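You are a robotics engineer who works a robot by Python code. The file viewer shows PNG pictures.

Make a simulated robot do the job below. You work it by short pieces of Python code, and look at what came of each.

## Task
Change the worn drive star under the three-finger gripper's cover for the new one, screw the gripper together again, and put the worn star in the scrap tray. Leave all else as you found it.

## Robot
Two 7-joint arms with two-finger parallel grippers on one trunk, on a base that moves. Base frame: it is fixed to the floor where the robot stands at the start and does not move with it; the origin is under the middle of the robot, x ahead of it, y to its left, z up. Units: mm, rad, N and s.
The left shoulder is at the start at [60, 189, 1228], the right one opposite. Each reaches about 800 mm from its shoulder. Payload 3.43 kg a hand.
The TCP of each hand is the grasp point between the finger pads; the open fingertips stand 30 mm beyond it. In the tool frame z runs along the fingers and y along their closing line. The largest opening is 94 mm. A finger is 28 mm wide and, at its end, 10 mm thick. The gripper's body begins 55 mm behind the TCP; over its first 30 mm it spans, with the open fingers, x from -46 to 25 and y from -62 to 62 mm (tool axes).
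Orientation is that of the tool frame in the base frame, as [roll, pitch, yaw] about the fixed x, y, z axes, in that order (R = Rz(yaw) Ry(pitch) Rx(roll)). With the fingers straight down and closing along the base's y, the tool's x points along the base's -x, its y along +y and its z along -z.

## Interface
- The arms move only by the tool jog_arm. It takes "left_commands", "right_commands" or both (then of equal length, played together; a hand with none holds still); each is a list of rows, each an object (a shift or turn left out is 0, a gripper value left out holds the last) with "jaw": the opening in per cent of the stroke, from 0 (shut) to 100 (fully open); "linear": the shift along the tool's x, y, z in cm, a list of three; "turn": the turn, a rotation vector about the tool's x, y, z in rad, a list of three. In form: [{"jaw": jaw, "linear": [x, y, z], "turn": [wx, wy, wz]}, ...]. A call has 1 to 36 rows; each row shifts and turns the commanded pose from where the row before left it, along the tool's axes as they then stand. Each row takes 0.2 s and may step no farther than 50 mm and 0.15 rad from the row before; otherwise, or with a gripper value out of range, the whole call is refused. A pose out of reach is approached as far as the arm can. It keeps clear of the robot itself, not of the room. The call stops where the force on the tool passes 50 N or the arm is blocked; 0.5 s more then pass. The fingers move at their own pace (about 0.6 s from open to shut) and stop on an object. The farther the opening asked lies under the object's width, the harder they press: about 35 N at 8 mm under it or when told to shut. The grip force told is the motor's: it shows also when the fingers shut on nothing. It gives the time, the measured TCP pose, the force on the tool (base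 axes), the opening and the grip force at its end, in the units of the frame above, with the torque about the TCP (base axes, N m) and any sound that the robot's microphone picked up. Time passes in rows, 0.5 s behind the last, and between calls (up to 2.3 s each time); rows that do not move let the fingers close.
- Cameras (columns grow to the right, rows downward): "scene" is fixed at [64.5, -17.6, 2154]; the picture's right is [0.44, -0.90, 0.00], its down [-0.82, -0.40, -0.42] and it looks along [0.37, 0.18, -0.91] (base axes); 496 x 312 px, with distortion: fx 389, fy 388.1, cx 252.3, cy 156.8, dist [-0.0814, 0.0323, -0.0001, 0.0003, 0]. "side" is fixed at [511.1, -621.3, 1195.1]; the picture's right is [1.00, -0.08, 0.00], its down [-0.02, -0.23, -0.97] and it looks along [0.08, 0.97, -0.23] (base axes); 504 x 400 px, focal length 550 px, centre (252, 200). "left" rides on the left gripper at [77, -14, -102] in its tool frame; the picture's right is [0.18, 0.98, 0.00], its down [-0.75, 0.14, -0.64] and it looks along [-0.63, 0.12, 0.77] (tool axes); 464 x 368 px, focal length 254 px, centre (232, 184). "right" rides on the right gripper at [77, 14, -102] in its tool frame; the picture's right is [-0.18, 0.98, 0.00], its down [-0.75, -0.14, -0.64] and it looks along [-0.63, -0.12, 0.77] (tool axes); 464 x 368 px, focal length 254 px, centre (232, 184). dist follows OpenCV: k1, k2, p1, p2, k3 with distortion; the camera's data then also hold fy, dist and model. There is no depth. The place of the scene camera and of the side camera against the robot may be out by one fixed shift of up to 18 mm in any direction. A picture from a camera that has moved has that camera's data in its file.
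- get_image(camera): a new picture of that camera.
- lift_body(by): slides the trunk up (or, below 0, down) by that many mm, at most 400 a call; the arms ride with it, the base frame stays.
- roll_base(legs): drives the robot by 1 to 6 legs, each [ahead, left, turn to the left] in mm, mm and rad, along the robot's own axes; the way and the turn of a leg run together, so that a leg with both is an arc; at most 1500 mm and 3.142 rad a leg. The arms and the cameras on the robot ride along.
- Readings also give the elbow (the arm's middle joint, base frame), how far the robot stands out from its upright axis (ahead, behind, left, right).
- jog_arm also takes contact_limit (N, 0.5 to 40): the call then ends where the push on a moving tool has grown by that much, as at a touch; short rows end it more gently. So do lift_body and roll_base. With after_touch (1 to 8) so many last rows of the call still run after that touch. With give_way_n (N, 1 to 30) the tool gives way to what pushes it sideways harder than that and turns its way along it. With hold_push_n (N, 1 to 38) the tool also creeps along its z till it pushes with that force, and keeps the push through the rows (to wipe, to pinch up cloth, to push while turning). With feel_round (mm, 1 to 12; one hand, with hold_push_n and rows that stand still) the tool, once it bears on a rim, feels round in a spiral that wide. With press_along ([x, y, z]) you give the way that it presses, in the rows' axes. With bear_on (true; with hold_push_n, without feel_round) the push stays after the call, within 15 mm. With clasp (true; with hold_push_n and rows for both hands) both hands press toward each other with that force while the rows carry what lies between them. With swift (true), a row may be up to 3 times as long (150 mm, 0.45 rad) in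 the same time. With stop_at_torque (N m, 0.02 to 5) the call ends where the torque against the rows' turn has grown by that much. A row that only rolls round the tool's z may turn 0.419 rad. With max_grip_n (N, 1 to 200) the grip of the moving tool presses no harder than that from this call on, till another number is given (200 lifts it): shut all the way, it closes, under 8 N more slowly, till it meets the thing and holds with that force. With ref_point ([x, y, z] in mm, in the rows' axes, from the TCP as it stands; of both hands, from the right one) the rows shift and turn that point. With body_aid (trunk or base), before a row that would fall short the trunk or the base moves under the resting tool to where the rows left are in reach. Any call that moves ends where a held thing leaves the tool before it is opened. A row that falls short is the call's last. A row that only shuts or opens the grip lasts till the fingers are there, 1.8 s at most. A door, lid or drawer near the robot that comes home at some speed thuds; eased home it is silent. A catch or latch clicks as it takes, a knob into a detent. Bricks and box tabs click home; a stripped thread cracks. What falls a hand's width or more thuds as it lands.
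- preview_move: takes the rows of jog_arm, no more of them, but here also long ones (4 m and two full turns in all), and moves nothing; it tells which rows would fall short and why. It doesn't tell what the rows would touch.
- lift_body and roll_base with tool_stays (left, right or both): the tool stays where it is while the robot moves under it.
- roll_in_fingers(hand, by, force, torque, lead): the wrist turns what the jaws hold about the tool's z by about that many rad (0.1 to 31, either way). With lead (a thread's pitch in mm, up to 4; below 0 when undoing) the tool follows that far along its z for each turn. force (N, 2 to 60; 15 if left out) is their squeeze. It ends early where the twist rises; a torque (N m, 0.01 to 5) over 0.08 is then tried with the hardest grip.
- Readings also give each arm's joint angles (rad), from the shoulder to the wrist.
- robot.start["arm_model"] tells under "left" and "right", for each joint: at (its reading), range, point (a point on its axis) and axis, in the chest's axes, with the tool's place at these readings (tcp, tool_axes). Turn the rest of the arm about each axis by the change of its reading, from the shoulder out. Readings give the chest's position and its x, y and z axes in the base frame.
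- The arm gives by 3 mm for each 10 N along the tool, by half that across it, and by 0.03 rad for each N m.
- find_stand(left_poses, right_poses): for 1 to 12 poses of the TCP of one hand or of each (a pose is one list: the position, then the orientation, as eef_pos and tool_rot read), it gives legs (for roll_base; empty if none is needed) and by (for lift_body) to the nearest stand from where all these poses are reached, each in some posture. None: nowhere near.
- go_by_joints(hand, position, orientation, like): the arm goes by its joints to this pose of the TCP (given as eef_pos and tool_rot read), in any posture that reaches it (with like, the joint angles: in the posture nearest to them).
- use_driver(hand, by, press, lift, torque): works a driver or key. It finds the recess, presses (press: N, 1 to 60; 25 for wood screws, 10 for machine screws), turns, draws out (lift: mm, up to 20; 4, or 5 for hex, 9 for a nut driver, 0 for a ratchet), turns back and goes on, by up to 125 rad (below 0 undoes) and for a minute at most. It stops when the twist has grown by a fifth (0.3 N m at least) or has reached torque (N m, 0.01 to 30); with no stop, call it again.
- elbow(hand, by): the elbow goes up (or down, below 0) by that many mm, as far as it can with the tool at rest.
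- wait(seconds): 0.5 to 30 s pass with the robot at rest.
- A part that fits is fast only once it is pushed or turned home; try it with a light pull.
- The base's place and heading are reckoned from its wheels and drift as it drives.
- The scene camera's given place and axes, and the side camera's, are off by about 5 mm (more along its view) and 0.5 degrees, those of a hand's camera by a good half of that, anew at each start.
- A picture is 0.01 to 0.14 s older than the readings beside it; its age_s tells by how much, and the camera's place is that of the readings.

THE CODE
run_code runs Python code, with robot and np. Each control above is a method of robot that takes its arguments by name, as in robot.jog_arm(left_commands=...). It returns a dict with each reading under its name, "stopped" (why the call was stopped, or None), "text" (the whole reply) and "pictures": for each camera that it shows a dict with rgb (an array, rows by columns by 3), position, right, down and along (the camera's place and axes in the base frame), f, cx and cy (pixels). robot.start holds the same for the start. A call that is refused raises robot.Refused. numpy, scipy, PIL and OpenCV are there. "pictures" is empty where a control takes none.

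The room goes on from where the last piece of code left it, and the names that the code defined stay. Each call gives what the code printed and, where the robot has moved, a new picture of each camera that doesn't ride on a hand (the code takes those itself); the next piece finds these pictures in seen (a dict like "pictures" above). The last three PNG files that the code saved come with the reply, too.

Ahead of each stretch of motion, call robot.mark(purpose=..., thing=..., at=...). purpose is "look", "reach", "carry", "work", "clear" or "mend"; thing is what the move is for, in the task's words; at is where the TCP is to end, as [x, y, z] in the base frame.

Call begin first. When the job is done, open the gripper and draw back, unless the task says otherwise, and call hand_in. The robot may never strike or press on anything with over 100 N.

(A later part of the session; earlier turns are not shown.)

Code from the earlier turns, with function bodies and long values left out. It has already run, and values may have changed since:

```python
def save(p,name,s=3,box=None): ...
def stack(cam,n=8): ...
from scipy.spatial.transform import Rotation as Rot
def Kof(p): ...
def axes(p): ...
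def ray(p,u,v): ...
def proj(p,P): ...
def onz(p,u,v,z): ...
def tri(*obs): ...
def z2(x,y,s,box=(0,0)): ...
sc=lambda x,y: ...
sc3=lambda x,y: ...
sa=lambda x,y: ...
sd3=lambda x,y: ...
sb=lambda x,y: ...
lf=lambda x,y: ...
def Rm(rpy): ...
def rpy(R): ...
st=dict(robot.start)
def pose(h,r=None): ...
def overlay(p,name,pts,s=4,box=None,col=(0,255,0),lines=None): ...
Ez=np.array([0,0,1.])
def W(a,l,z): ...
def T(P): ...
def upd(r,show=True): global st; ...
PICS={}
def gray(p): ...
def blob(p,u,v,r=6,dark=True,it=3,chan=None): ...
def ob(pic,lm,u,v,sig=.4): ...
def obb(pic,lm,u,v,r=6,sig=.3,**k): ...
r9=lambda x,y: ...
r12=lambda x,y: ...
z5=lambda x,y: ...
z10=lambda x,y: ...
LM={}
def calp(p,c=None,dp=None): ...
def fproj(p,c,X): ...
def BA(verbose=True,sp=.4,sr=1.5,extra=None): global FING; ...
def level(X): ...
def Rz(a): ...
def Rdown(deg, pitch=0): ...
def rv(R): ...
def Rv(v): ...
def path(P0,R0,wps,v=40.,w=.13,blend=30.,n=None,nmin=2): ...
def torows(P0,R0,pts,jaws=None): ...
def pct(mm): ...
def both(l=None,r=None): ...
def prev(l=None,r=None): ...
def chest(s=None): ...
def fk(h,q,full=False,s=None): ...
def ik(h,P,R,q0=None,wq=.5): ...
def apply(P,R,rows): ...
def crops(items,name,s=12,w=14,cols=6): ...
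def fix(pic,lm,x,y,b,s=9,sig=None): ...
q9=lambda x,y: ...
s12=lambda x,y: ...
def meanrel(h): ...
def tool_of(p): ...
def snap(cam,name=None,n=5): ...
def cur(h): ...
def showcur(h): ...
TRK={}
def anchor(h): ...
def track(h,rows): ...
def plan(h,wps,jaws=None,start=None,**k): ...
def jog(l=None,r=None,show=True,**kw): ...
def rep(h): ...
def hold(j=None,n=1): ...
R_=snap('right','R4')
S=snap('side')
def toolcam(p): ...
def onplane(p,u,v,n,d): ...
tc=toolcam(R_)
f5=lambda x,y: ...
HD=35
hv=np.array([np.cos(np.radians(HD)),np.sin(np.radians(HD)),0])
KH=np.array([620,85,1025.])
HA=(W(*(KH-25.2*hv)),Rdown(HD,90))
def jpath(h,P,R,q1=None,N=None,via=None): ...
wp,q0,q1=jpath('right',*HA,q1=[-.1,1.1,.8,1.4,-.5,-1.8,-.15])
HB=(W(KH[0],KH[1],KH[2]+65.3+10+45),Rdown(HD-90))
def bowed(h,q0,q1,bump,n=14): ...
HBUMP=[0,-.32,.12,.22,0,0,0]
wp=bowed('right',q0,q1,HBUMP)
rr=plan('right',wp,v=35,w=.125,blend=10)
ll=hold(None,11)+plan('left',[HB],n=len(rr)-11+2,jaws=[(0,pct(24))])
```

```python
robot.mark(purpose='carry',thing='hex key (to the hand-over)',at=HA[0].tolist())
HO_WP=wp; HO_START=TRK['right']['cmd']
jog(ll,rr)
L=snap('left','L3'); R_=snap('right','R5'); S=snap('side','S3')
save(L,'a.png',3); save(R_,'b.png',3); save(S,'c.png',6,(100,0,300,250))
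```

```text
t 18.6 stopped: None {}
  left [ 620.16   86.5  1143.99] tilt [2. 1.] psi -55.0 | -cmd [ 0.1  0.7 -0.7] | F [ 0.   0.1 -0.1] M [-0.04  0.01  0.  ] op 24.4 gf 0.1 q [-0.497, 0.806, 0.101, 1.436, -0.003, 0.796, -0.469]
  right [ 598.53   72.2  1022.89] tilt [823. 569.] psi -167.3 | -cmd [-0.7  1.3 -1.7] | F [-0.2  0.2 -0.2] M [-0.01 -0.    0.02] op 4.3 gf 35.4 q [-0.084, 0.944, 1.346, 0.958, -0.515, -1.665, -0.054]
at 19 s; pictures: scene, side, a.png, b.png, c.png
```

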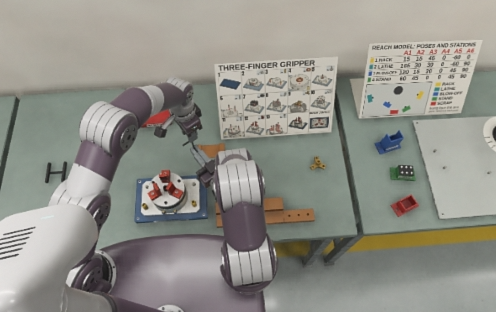

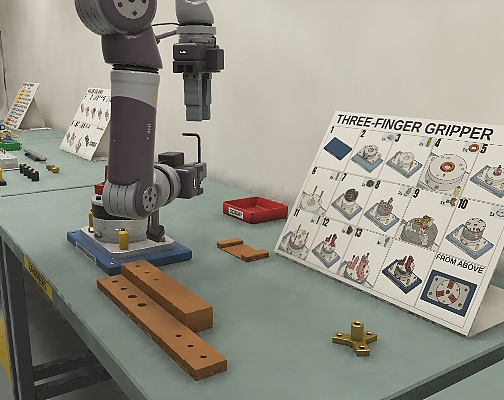

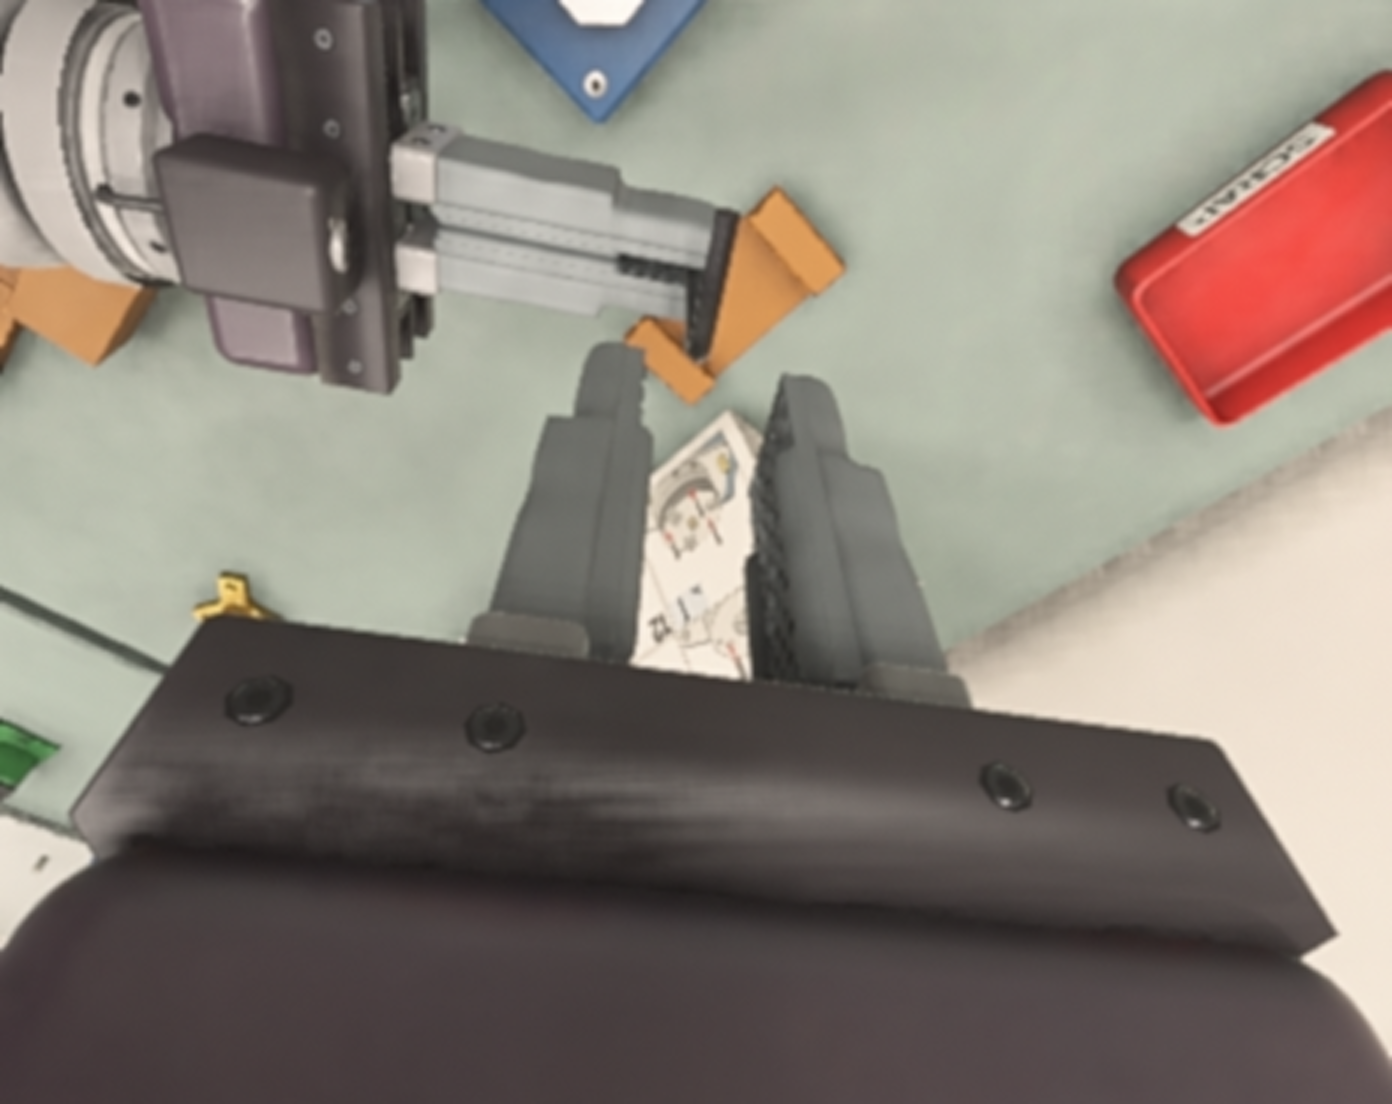

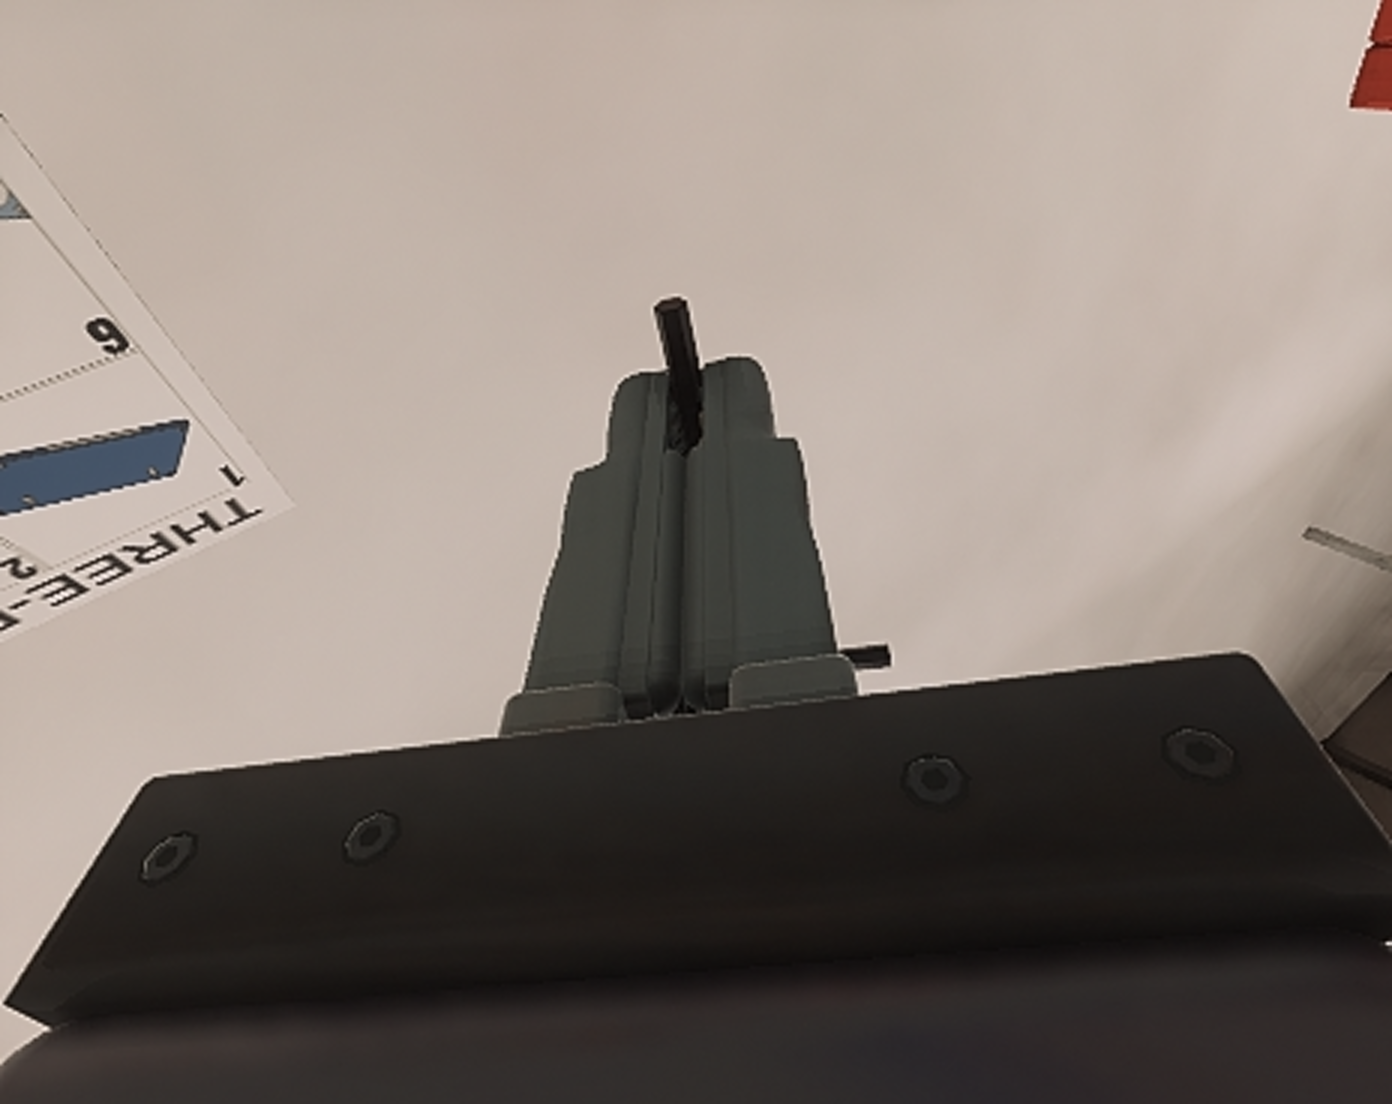

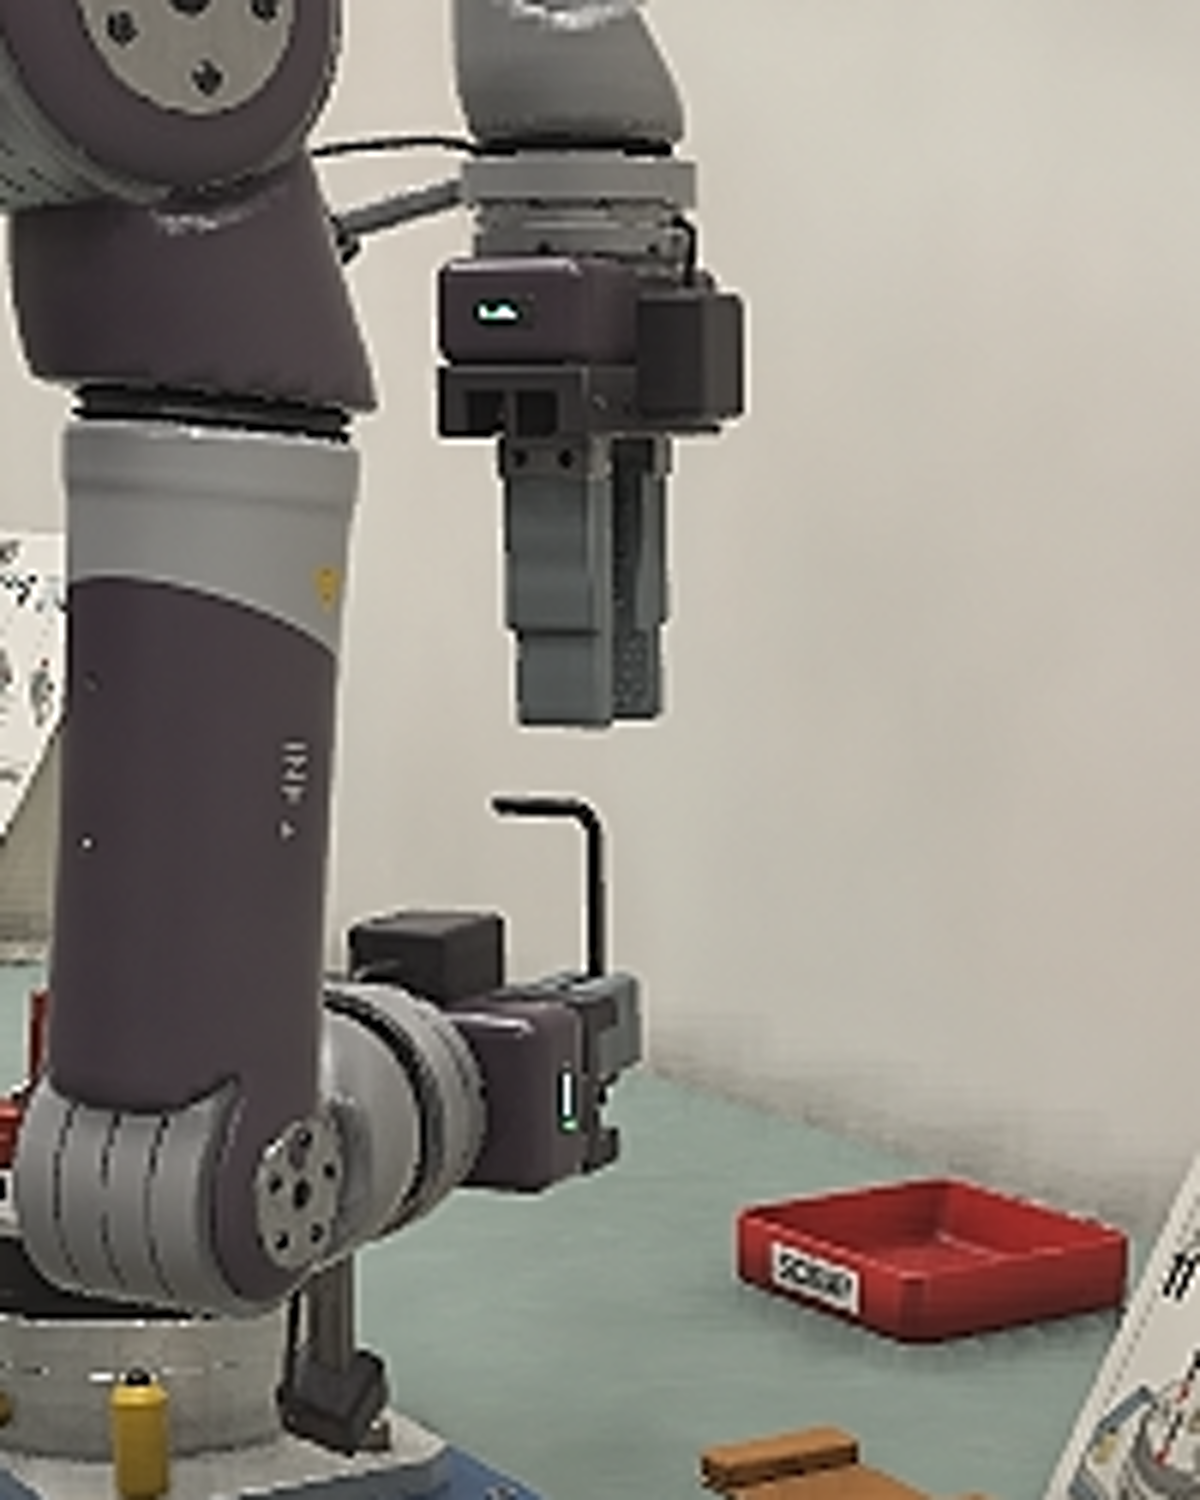

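```python
def keyline(L1=92.3,L2=32.5,r=7.):  # key frame: tip at origin, long leg along -z, short leg along +x
    arc=[[r-r*np.cos(t),0,-(L1-r)-r*np.sin(t)] for t in np.linspace(0,np.pi/2,7)]
    return np.array([[0,0,0]]+arc+[[L2,0,-L1]],float)
PR,RR=cur('right'); PL,RL=cur('left')
KinR=(np.array([27,-.1,25.2]),np.array([[0,1,0],[0,0,1],[1,0,0.]]).T)
kw=PR+(KinR[0]+keyline()@KinR[1].T)@RR.T
print((kw-PL)@RL)
overlay(calp(L),'a.png',None,14,(195,55,270,135),lines=[kw]); overlay(calp(S),'b.png',PL+np.array([[14,13,30],[-14,13,30],[14,-13,30],[-14,-13,30],[-14,-23,30],[14,-23,30]])@RL.T,14,(165,100,225,185),lines=[kw])
```

```text
[[  0.46  -1.07 148.08]
 [  0.46  -0.9   62.78]
 [  0.7   -0.9   60.97]
 [  1.4   -0.89  59.28]
 [  2.51  -0.88  57.83]
 [  3.96  -0.87  56.72]
 [  5.65  -0.86  56.02]
 [  7.46  -0.84  55.78]
 [ 32.96  -0.68  55.78]]
at 19 s; pictures: a.png, b.png
```

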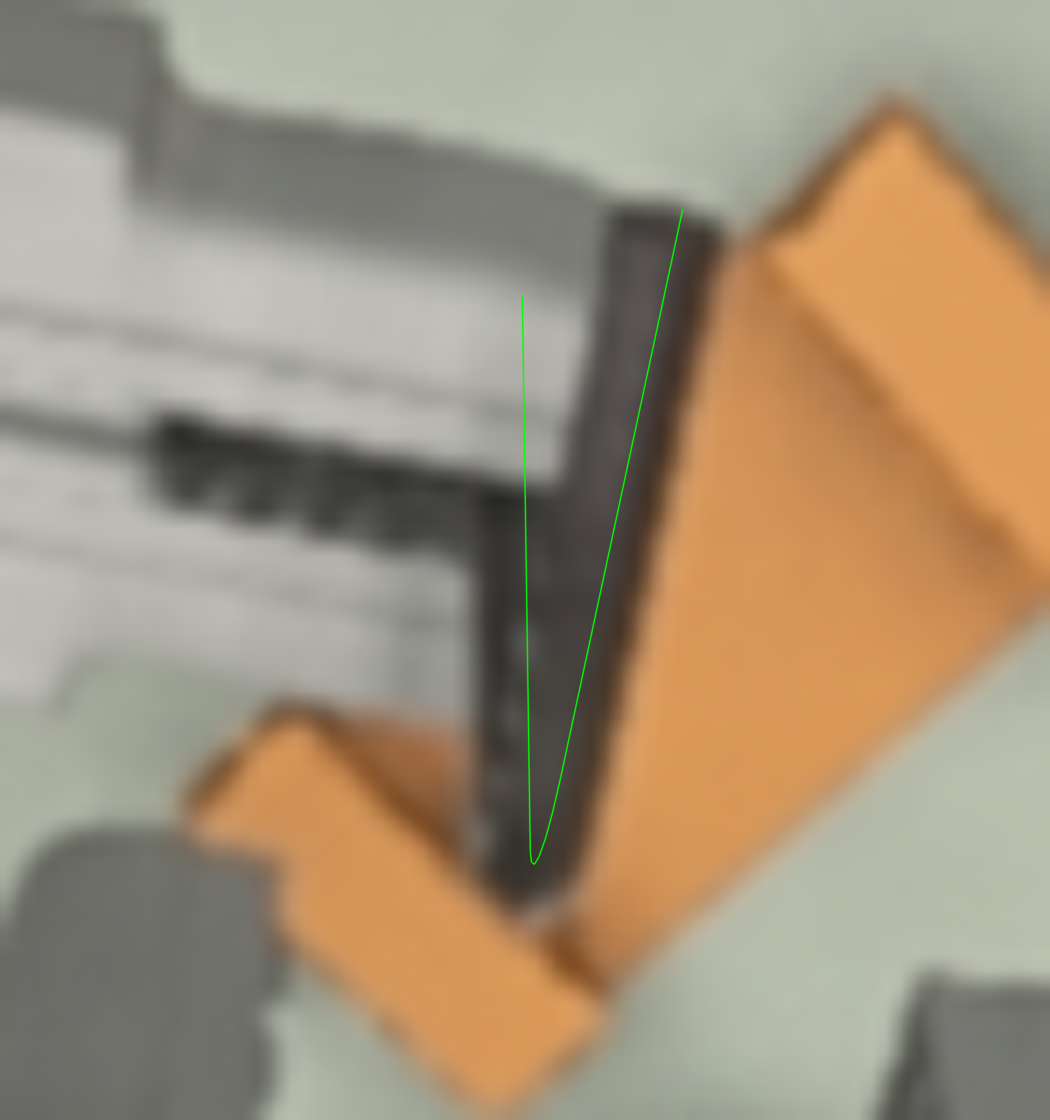

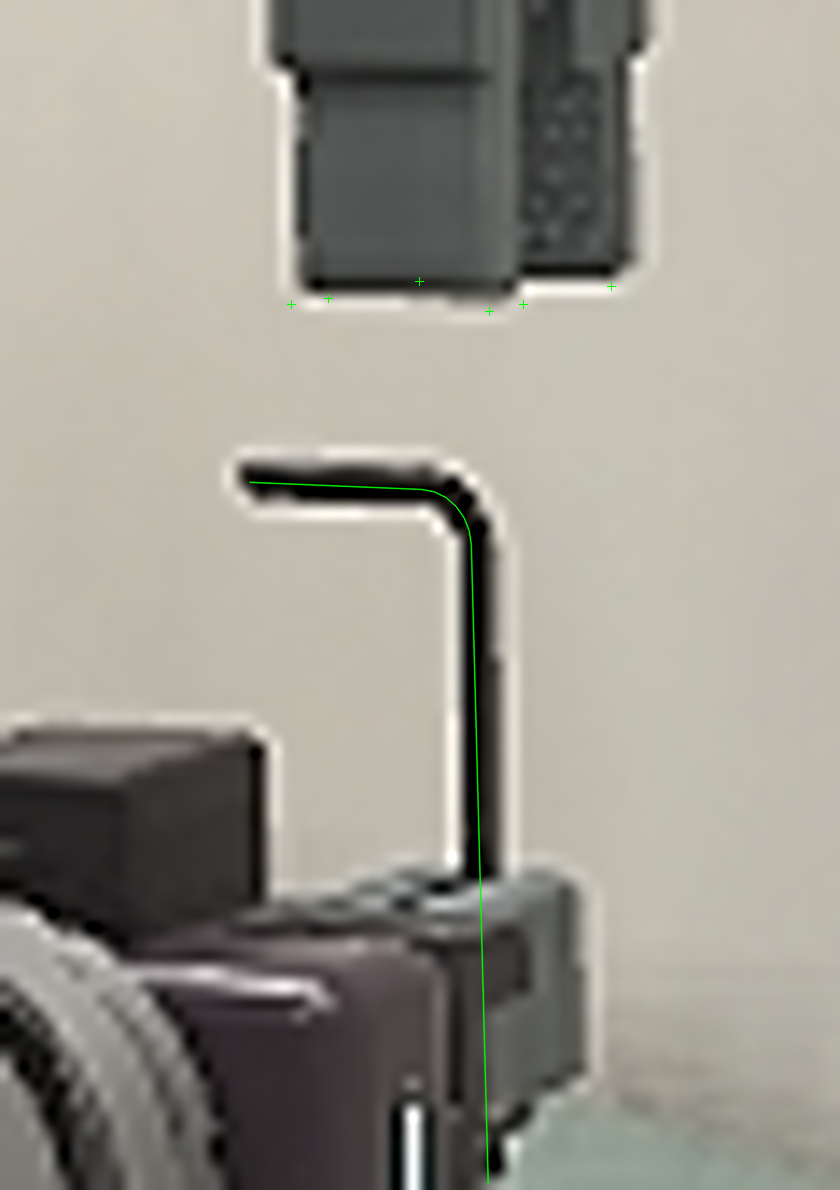

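```python
tgtL=(PL+RL@np.array([0.2,-1.0,46.5]),RL)
robot.mark(purpose='reach',thing='hex key (take it by the bend)',at=tgtL[0].tolist())
jog(plan('left',[tgtL],v=16,jaws=[(.5,pct(14))]),None)
PR,RR=cur('right'); PL,RL=cur('left')
kw=PR+(KinR[0]+keyline()@KinR[1].T)@RR.T
print(((kw-PL)@RL)[[0,1,-1]])
L=snap('left'); S=snap('side')
overlay(calp(L),'a.png',None,10,(185,55,280,175),lines=[kw]); overlay(calp(S),'b.png',None,14,(165,100,225,185),lines=[kw])
```

```text
t 20.7 stopped: None {}
  left [ 618.1    88.04 1096.95] tilt [8. 3.] psi -55.0 | -cmd [-0.8  1.3 -0.4] | F [0.9 0.2 0.5] M [-0.01 -0.03  0.  ] op 14.0 gf 0.0 q [-0.499, 0.881, 0.143, 1.417, -0.009, 0.693, -0.463]
[[ -1.91  -0.59 100.91]
 [ -2.08   0.04  15.61]
 [ 30.41   0.29   8.55]]
at 21 s; pictures: scene, side, a.png, b.png
```

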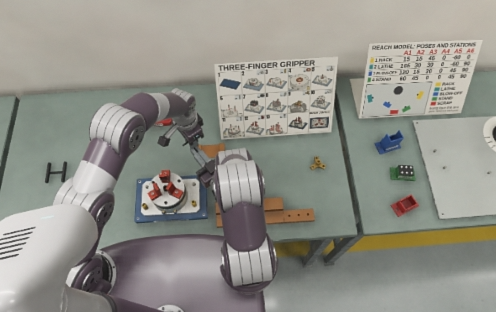

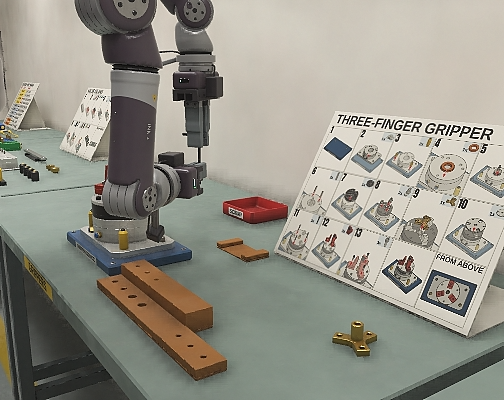

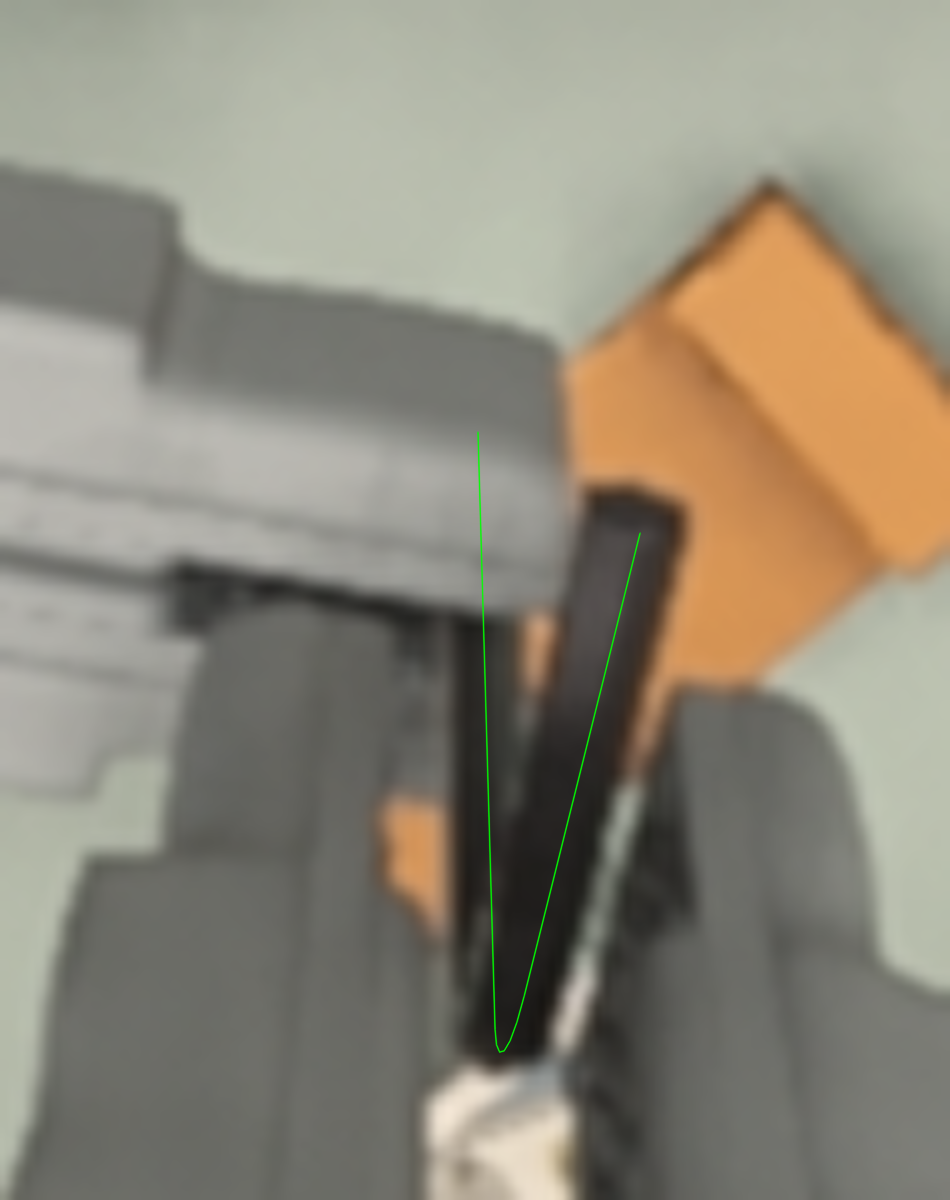

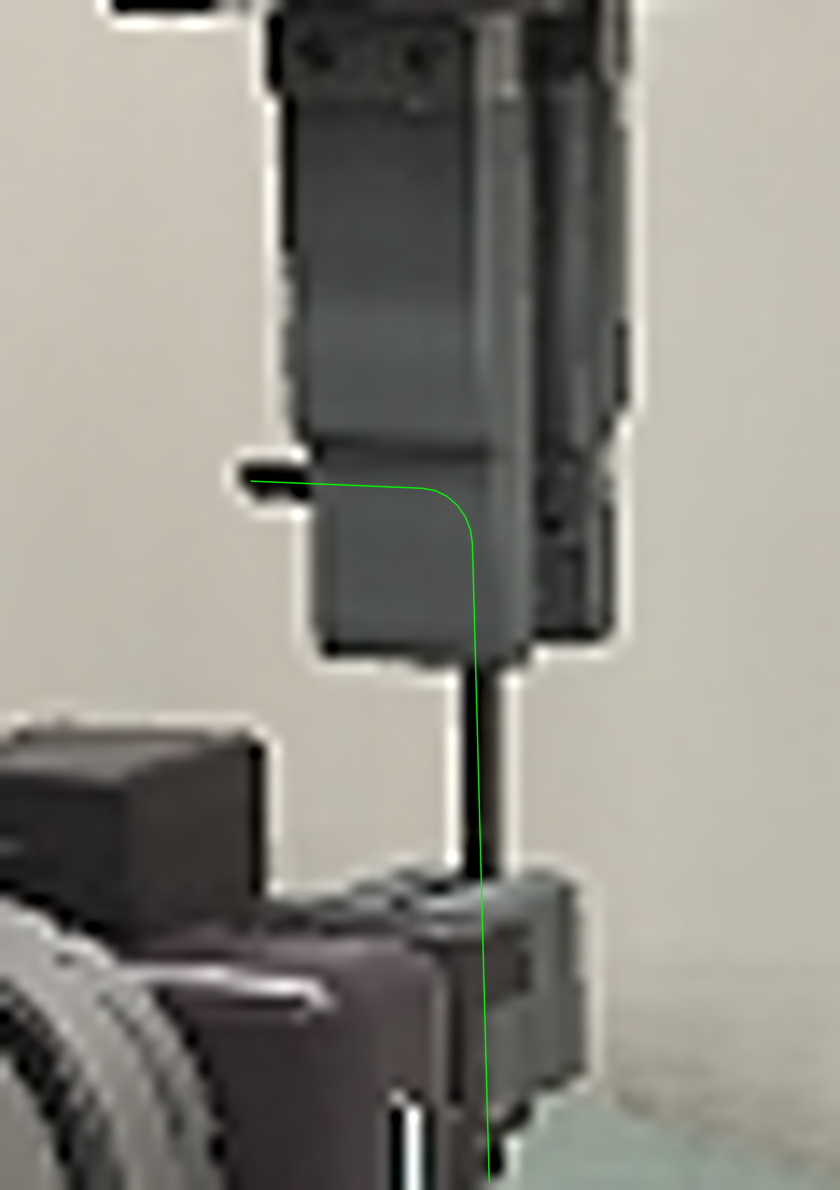

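```python
jog(hold(0,1),None)
HO_L=cur('left'); HO_R=cur('right')
L=snap('left'); save(L,'a.png',8,(175,55,290,185))
print(st['left_opening'],st['left_finger_force'],T(st['right_contact_force']))
```

```text
t 21.3 stopped: None {'left_mean force': [0.06, -0.4, 0.1], 'right_mean force': [-0.16, 0.1, -0.52]}
  left [ 619.1    87.43 1097.63] tilt [3. 2.] psi -55.1 | -cmd [0.1 0.5 0.2] | F [-1.1 -0.9  0.6] M [-0.07  0.14 -0.02] op 4.1 gf 34.6 q [-0.497, 0.883, 0.143, 1.415, -0.005, 0.698, -0.469]
4.1 34.6 [0.77 0.14 0.  ]
at 21 s; pictures: scene, side, a.png
```

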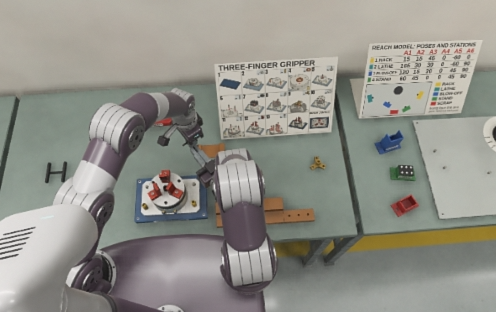

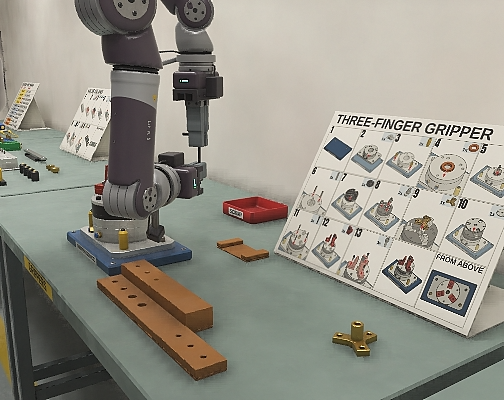

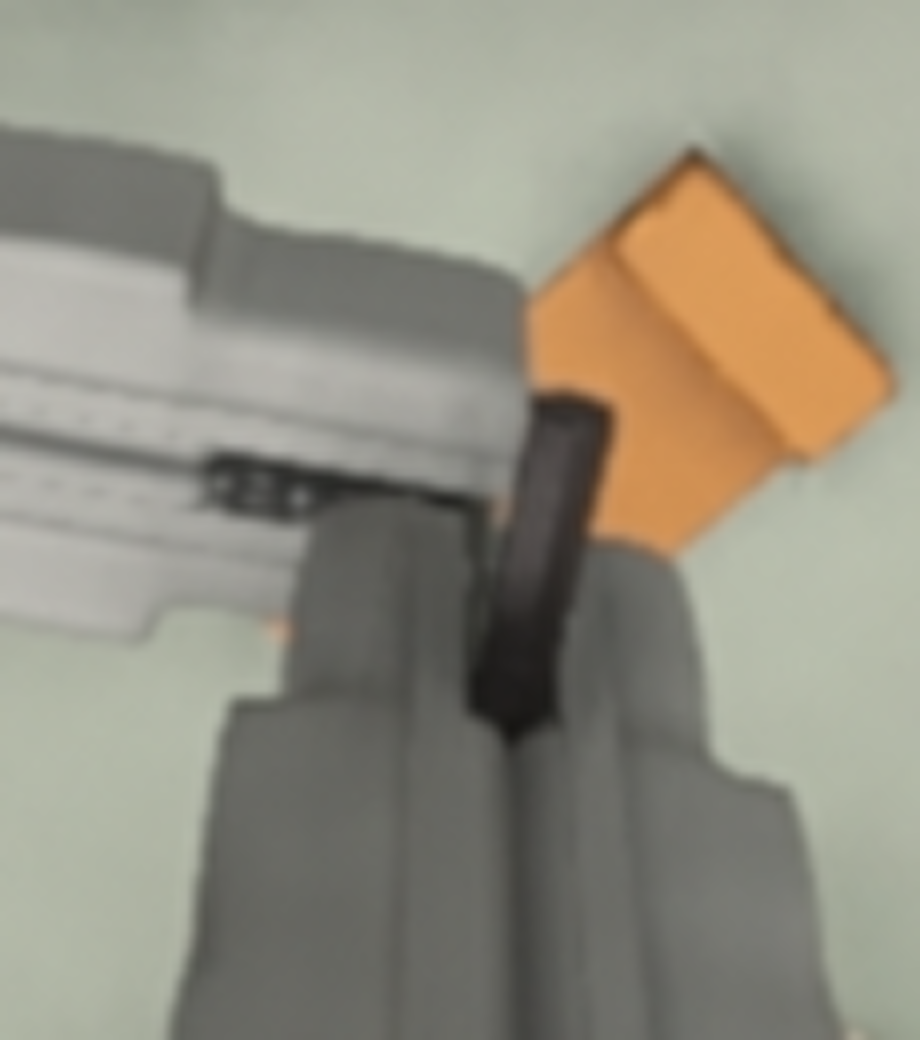

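```python
PR,RR=TRK['right']['cmd']
back=(PR-45*RR[:,2],RR)
RWAIT=(W(490,-110,1100),Rdown(45))
qa,_=ik('right',*back); qb,e=ik('right',*RWAIT,[0,.2,.6,1.9,0,.4,-.8]); print(qa,qb,e)
wp=[back]+bowed('right',qa,qb,[0,-.08,0,0,0,0,0],10)
for P,R in wp: print(T(P).round(0),'cam',T(P+R@[88,14,-114]).round(0),'wrist',T(P+R@[0,0,-205]).round(0))
rr=hold(pct(22),1)+plan('right',wp,v=35,w=.13,blend=15)
TIP=np.array([-1.5,0,101.7])
def keyat(P,psi,dz): R=Rdown(psi); return (P+Ez*dz-R@TIP,R)
a1=keyat(LM['SR'],-45,58); a2=keyat(LM['SR'],-45,25)
PL,RL=TRK['left']['cmd']
ll=hold(None,9)+plan('left',[(PL+W(-15,12,45),None),a1,a2],v=28,blend=20)
prev(ll,rr)
```

```text
[ 0.04  0.91  1.43  1.01 -0.65 -1.73 -0.12] [ 0.16  0.24  0.68  1.94 -0.01  0.28 -0.93] 0.0006274054104175779
[ 562.   45. 1025.] cam [461.  -9. 937.] wrist [ 394.  -72. 1025.]
[ 598.   30. 1022.] cam [490. -34. 950.] wrist [ 426.  -76. 1052.]
[ 627.   10. 1023.] cam [511. -59. 971.] wrist [ 452.  -80. 1082.]
[ 645.  -14. 1027.] cam [523. -84. 996.] wrist [ 474.  -84. 1114.]
[ 653.  -38. 1033.] cam [ 526. -107. 1025.] wrist [ 489.  -89. 1146.]
[ 649.  -62. 1040.] cam [ 520. -126. 1056.] wrist [ 499.  -93. 1177.]
[ 633.  -83. 1048.] cam [ 507. -141. 1087.] wrist [ 505.  -97. 1207.]
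[ 608.  -99. 1057.] cam [ 488. -152. 1119.] wrist [ 506. -101. 1235.]
[ 574. -110. 1067.] cam [ 466. -159. 1151.] wrist [ 503. -105. 1260.]
[ 534. -113. 1081.] cam [ 442. -162. 1182.] wrist [ 498. -108. 1283.]
[ 490. -110. 1100.] cam [ 418. -162. 1214.] wrist [ 490. -110. 1305.]
18 18 every row is in reach
at 21 s; pictures: scene, side
```

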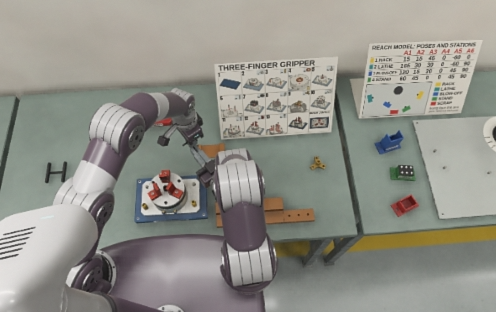

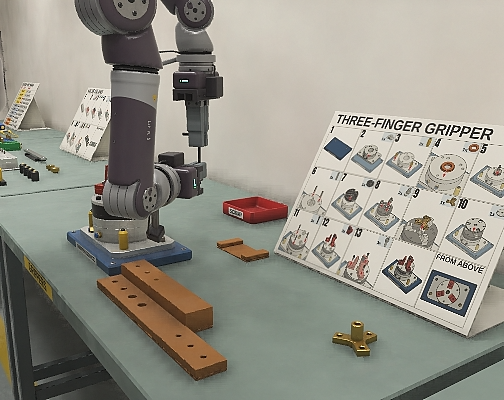

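```python
wp=[back]+bowed('right',qa,qb,[0,-.3,.05,.25,0,0,0],10)
print([T(P).round(0).tolist() for P,R in wp]); print([round(T(P+R@[88,14,-114])[2]) for P,R in wp])
rr=hold(pct(22),1)+plan('right',wp,v=35,w=.13,blend=15)
if 'every row is in reach' in prev(ll,rr)['text']:
    robot.mark(purpose='carry',thing='hex key to the first finger screw',at=a2[0].tolist())
    jog(ll,rr)
    L=snap('left','L4'); R_=snap('right','R6'); S=snap('side','S4')
    overlay(calp(L),'a.png',list(LM.values()),3); overlay(calp(R_),'b.png',list(LM.values()),3); overlay(calp(S),'c.png',list(LM.values()),9,(70,90,190,230))
```

```text
[[562.0, 45.0, 1025.0], [589.0, 31.0, 1031.0], [604.0, 11.0, 1040.0], [607.0, -11.0, 1050.0], [601.0, -34.0, 1058.0], [587.0, -57.0, 1065.0], [569.0, -77.0, 1071.0], [549.0, -93.0, 1076.0], [529.0, -104.0, 1081.0], [509.0, -110.0, 1089.0], [490.0, -110.0, 1100.0]]
[937, 962, 993, 1027, 1060, 1090, 1119, 1145, 1169, 1192, 1214]
18 18 every row is in reach
t 26.3 stopped: None {}
  left [ 484.32  148.82 1121.83] tilt [-0.  6.] psi -44.9 | -cmd [-0.1 -0.2  0.5] | F [-0.3  0.1 -0.9] M [ 0.    0.01 -0.01] op 4.1 gf 34.7 q [-0.524, 0.374, 0.475, 1.918, -0.007, 0.377, -0.262]
  right [ 488.97 -108.28 1100.43] tilt [ 0. -4.] psi 44.7 | -cmd [-0.9  1.4  0.4] | F [ 0.2 -0.7 -0.6] M [ 0.03  0.03 -0.02] op 22.5 gf 0.0 q [0.152, 0.604, 0.096, 2.292, -0.028, 0.148, -0.895]
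at 26 s; pictures: scene, side, a.png, b.png, c.png
```

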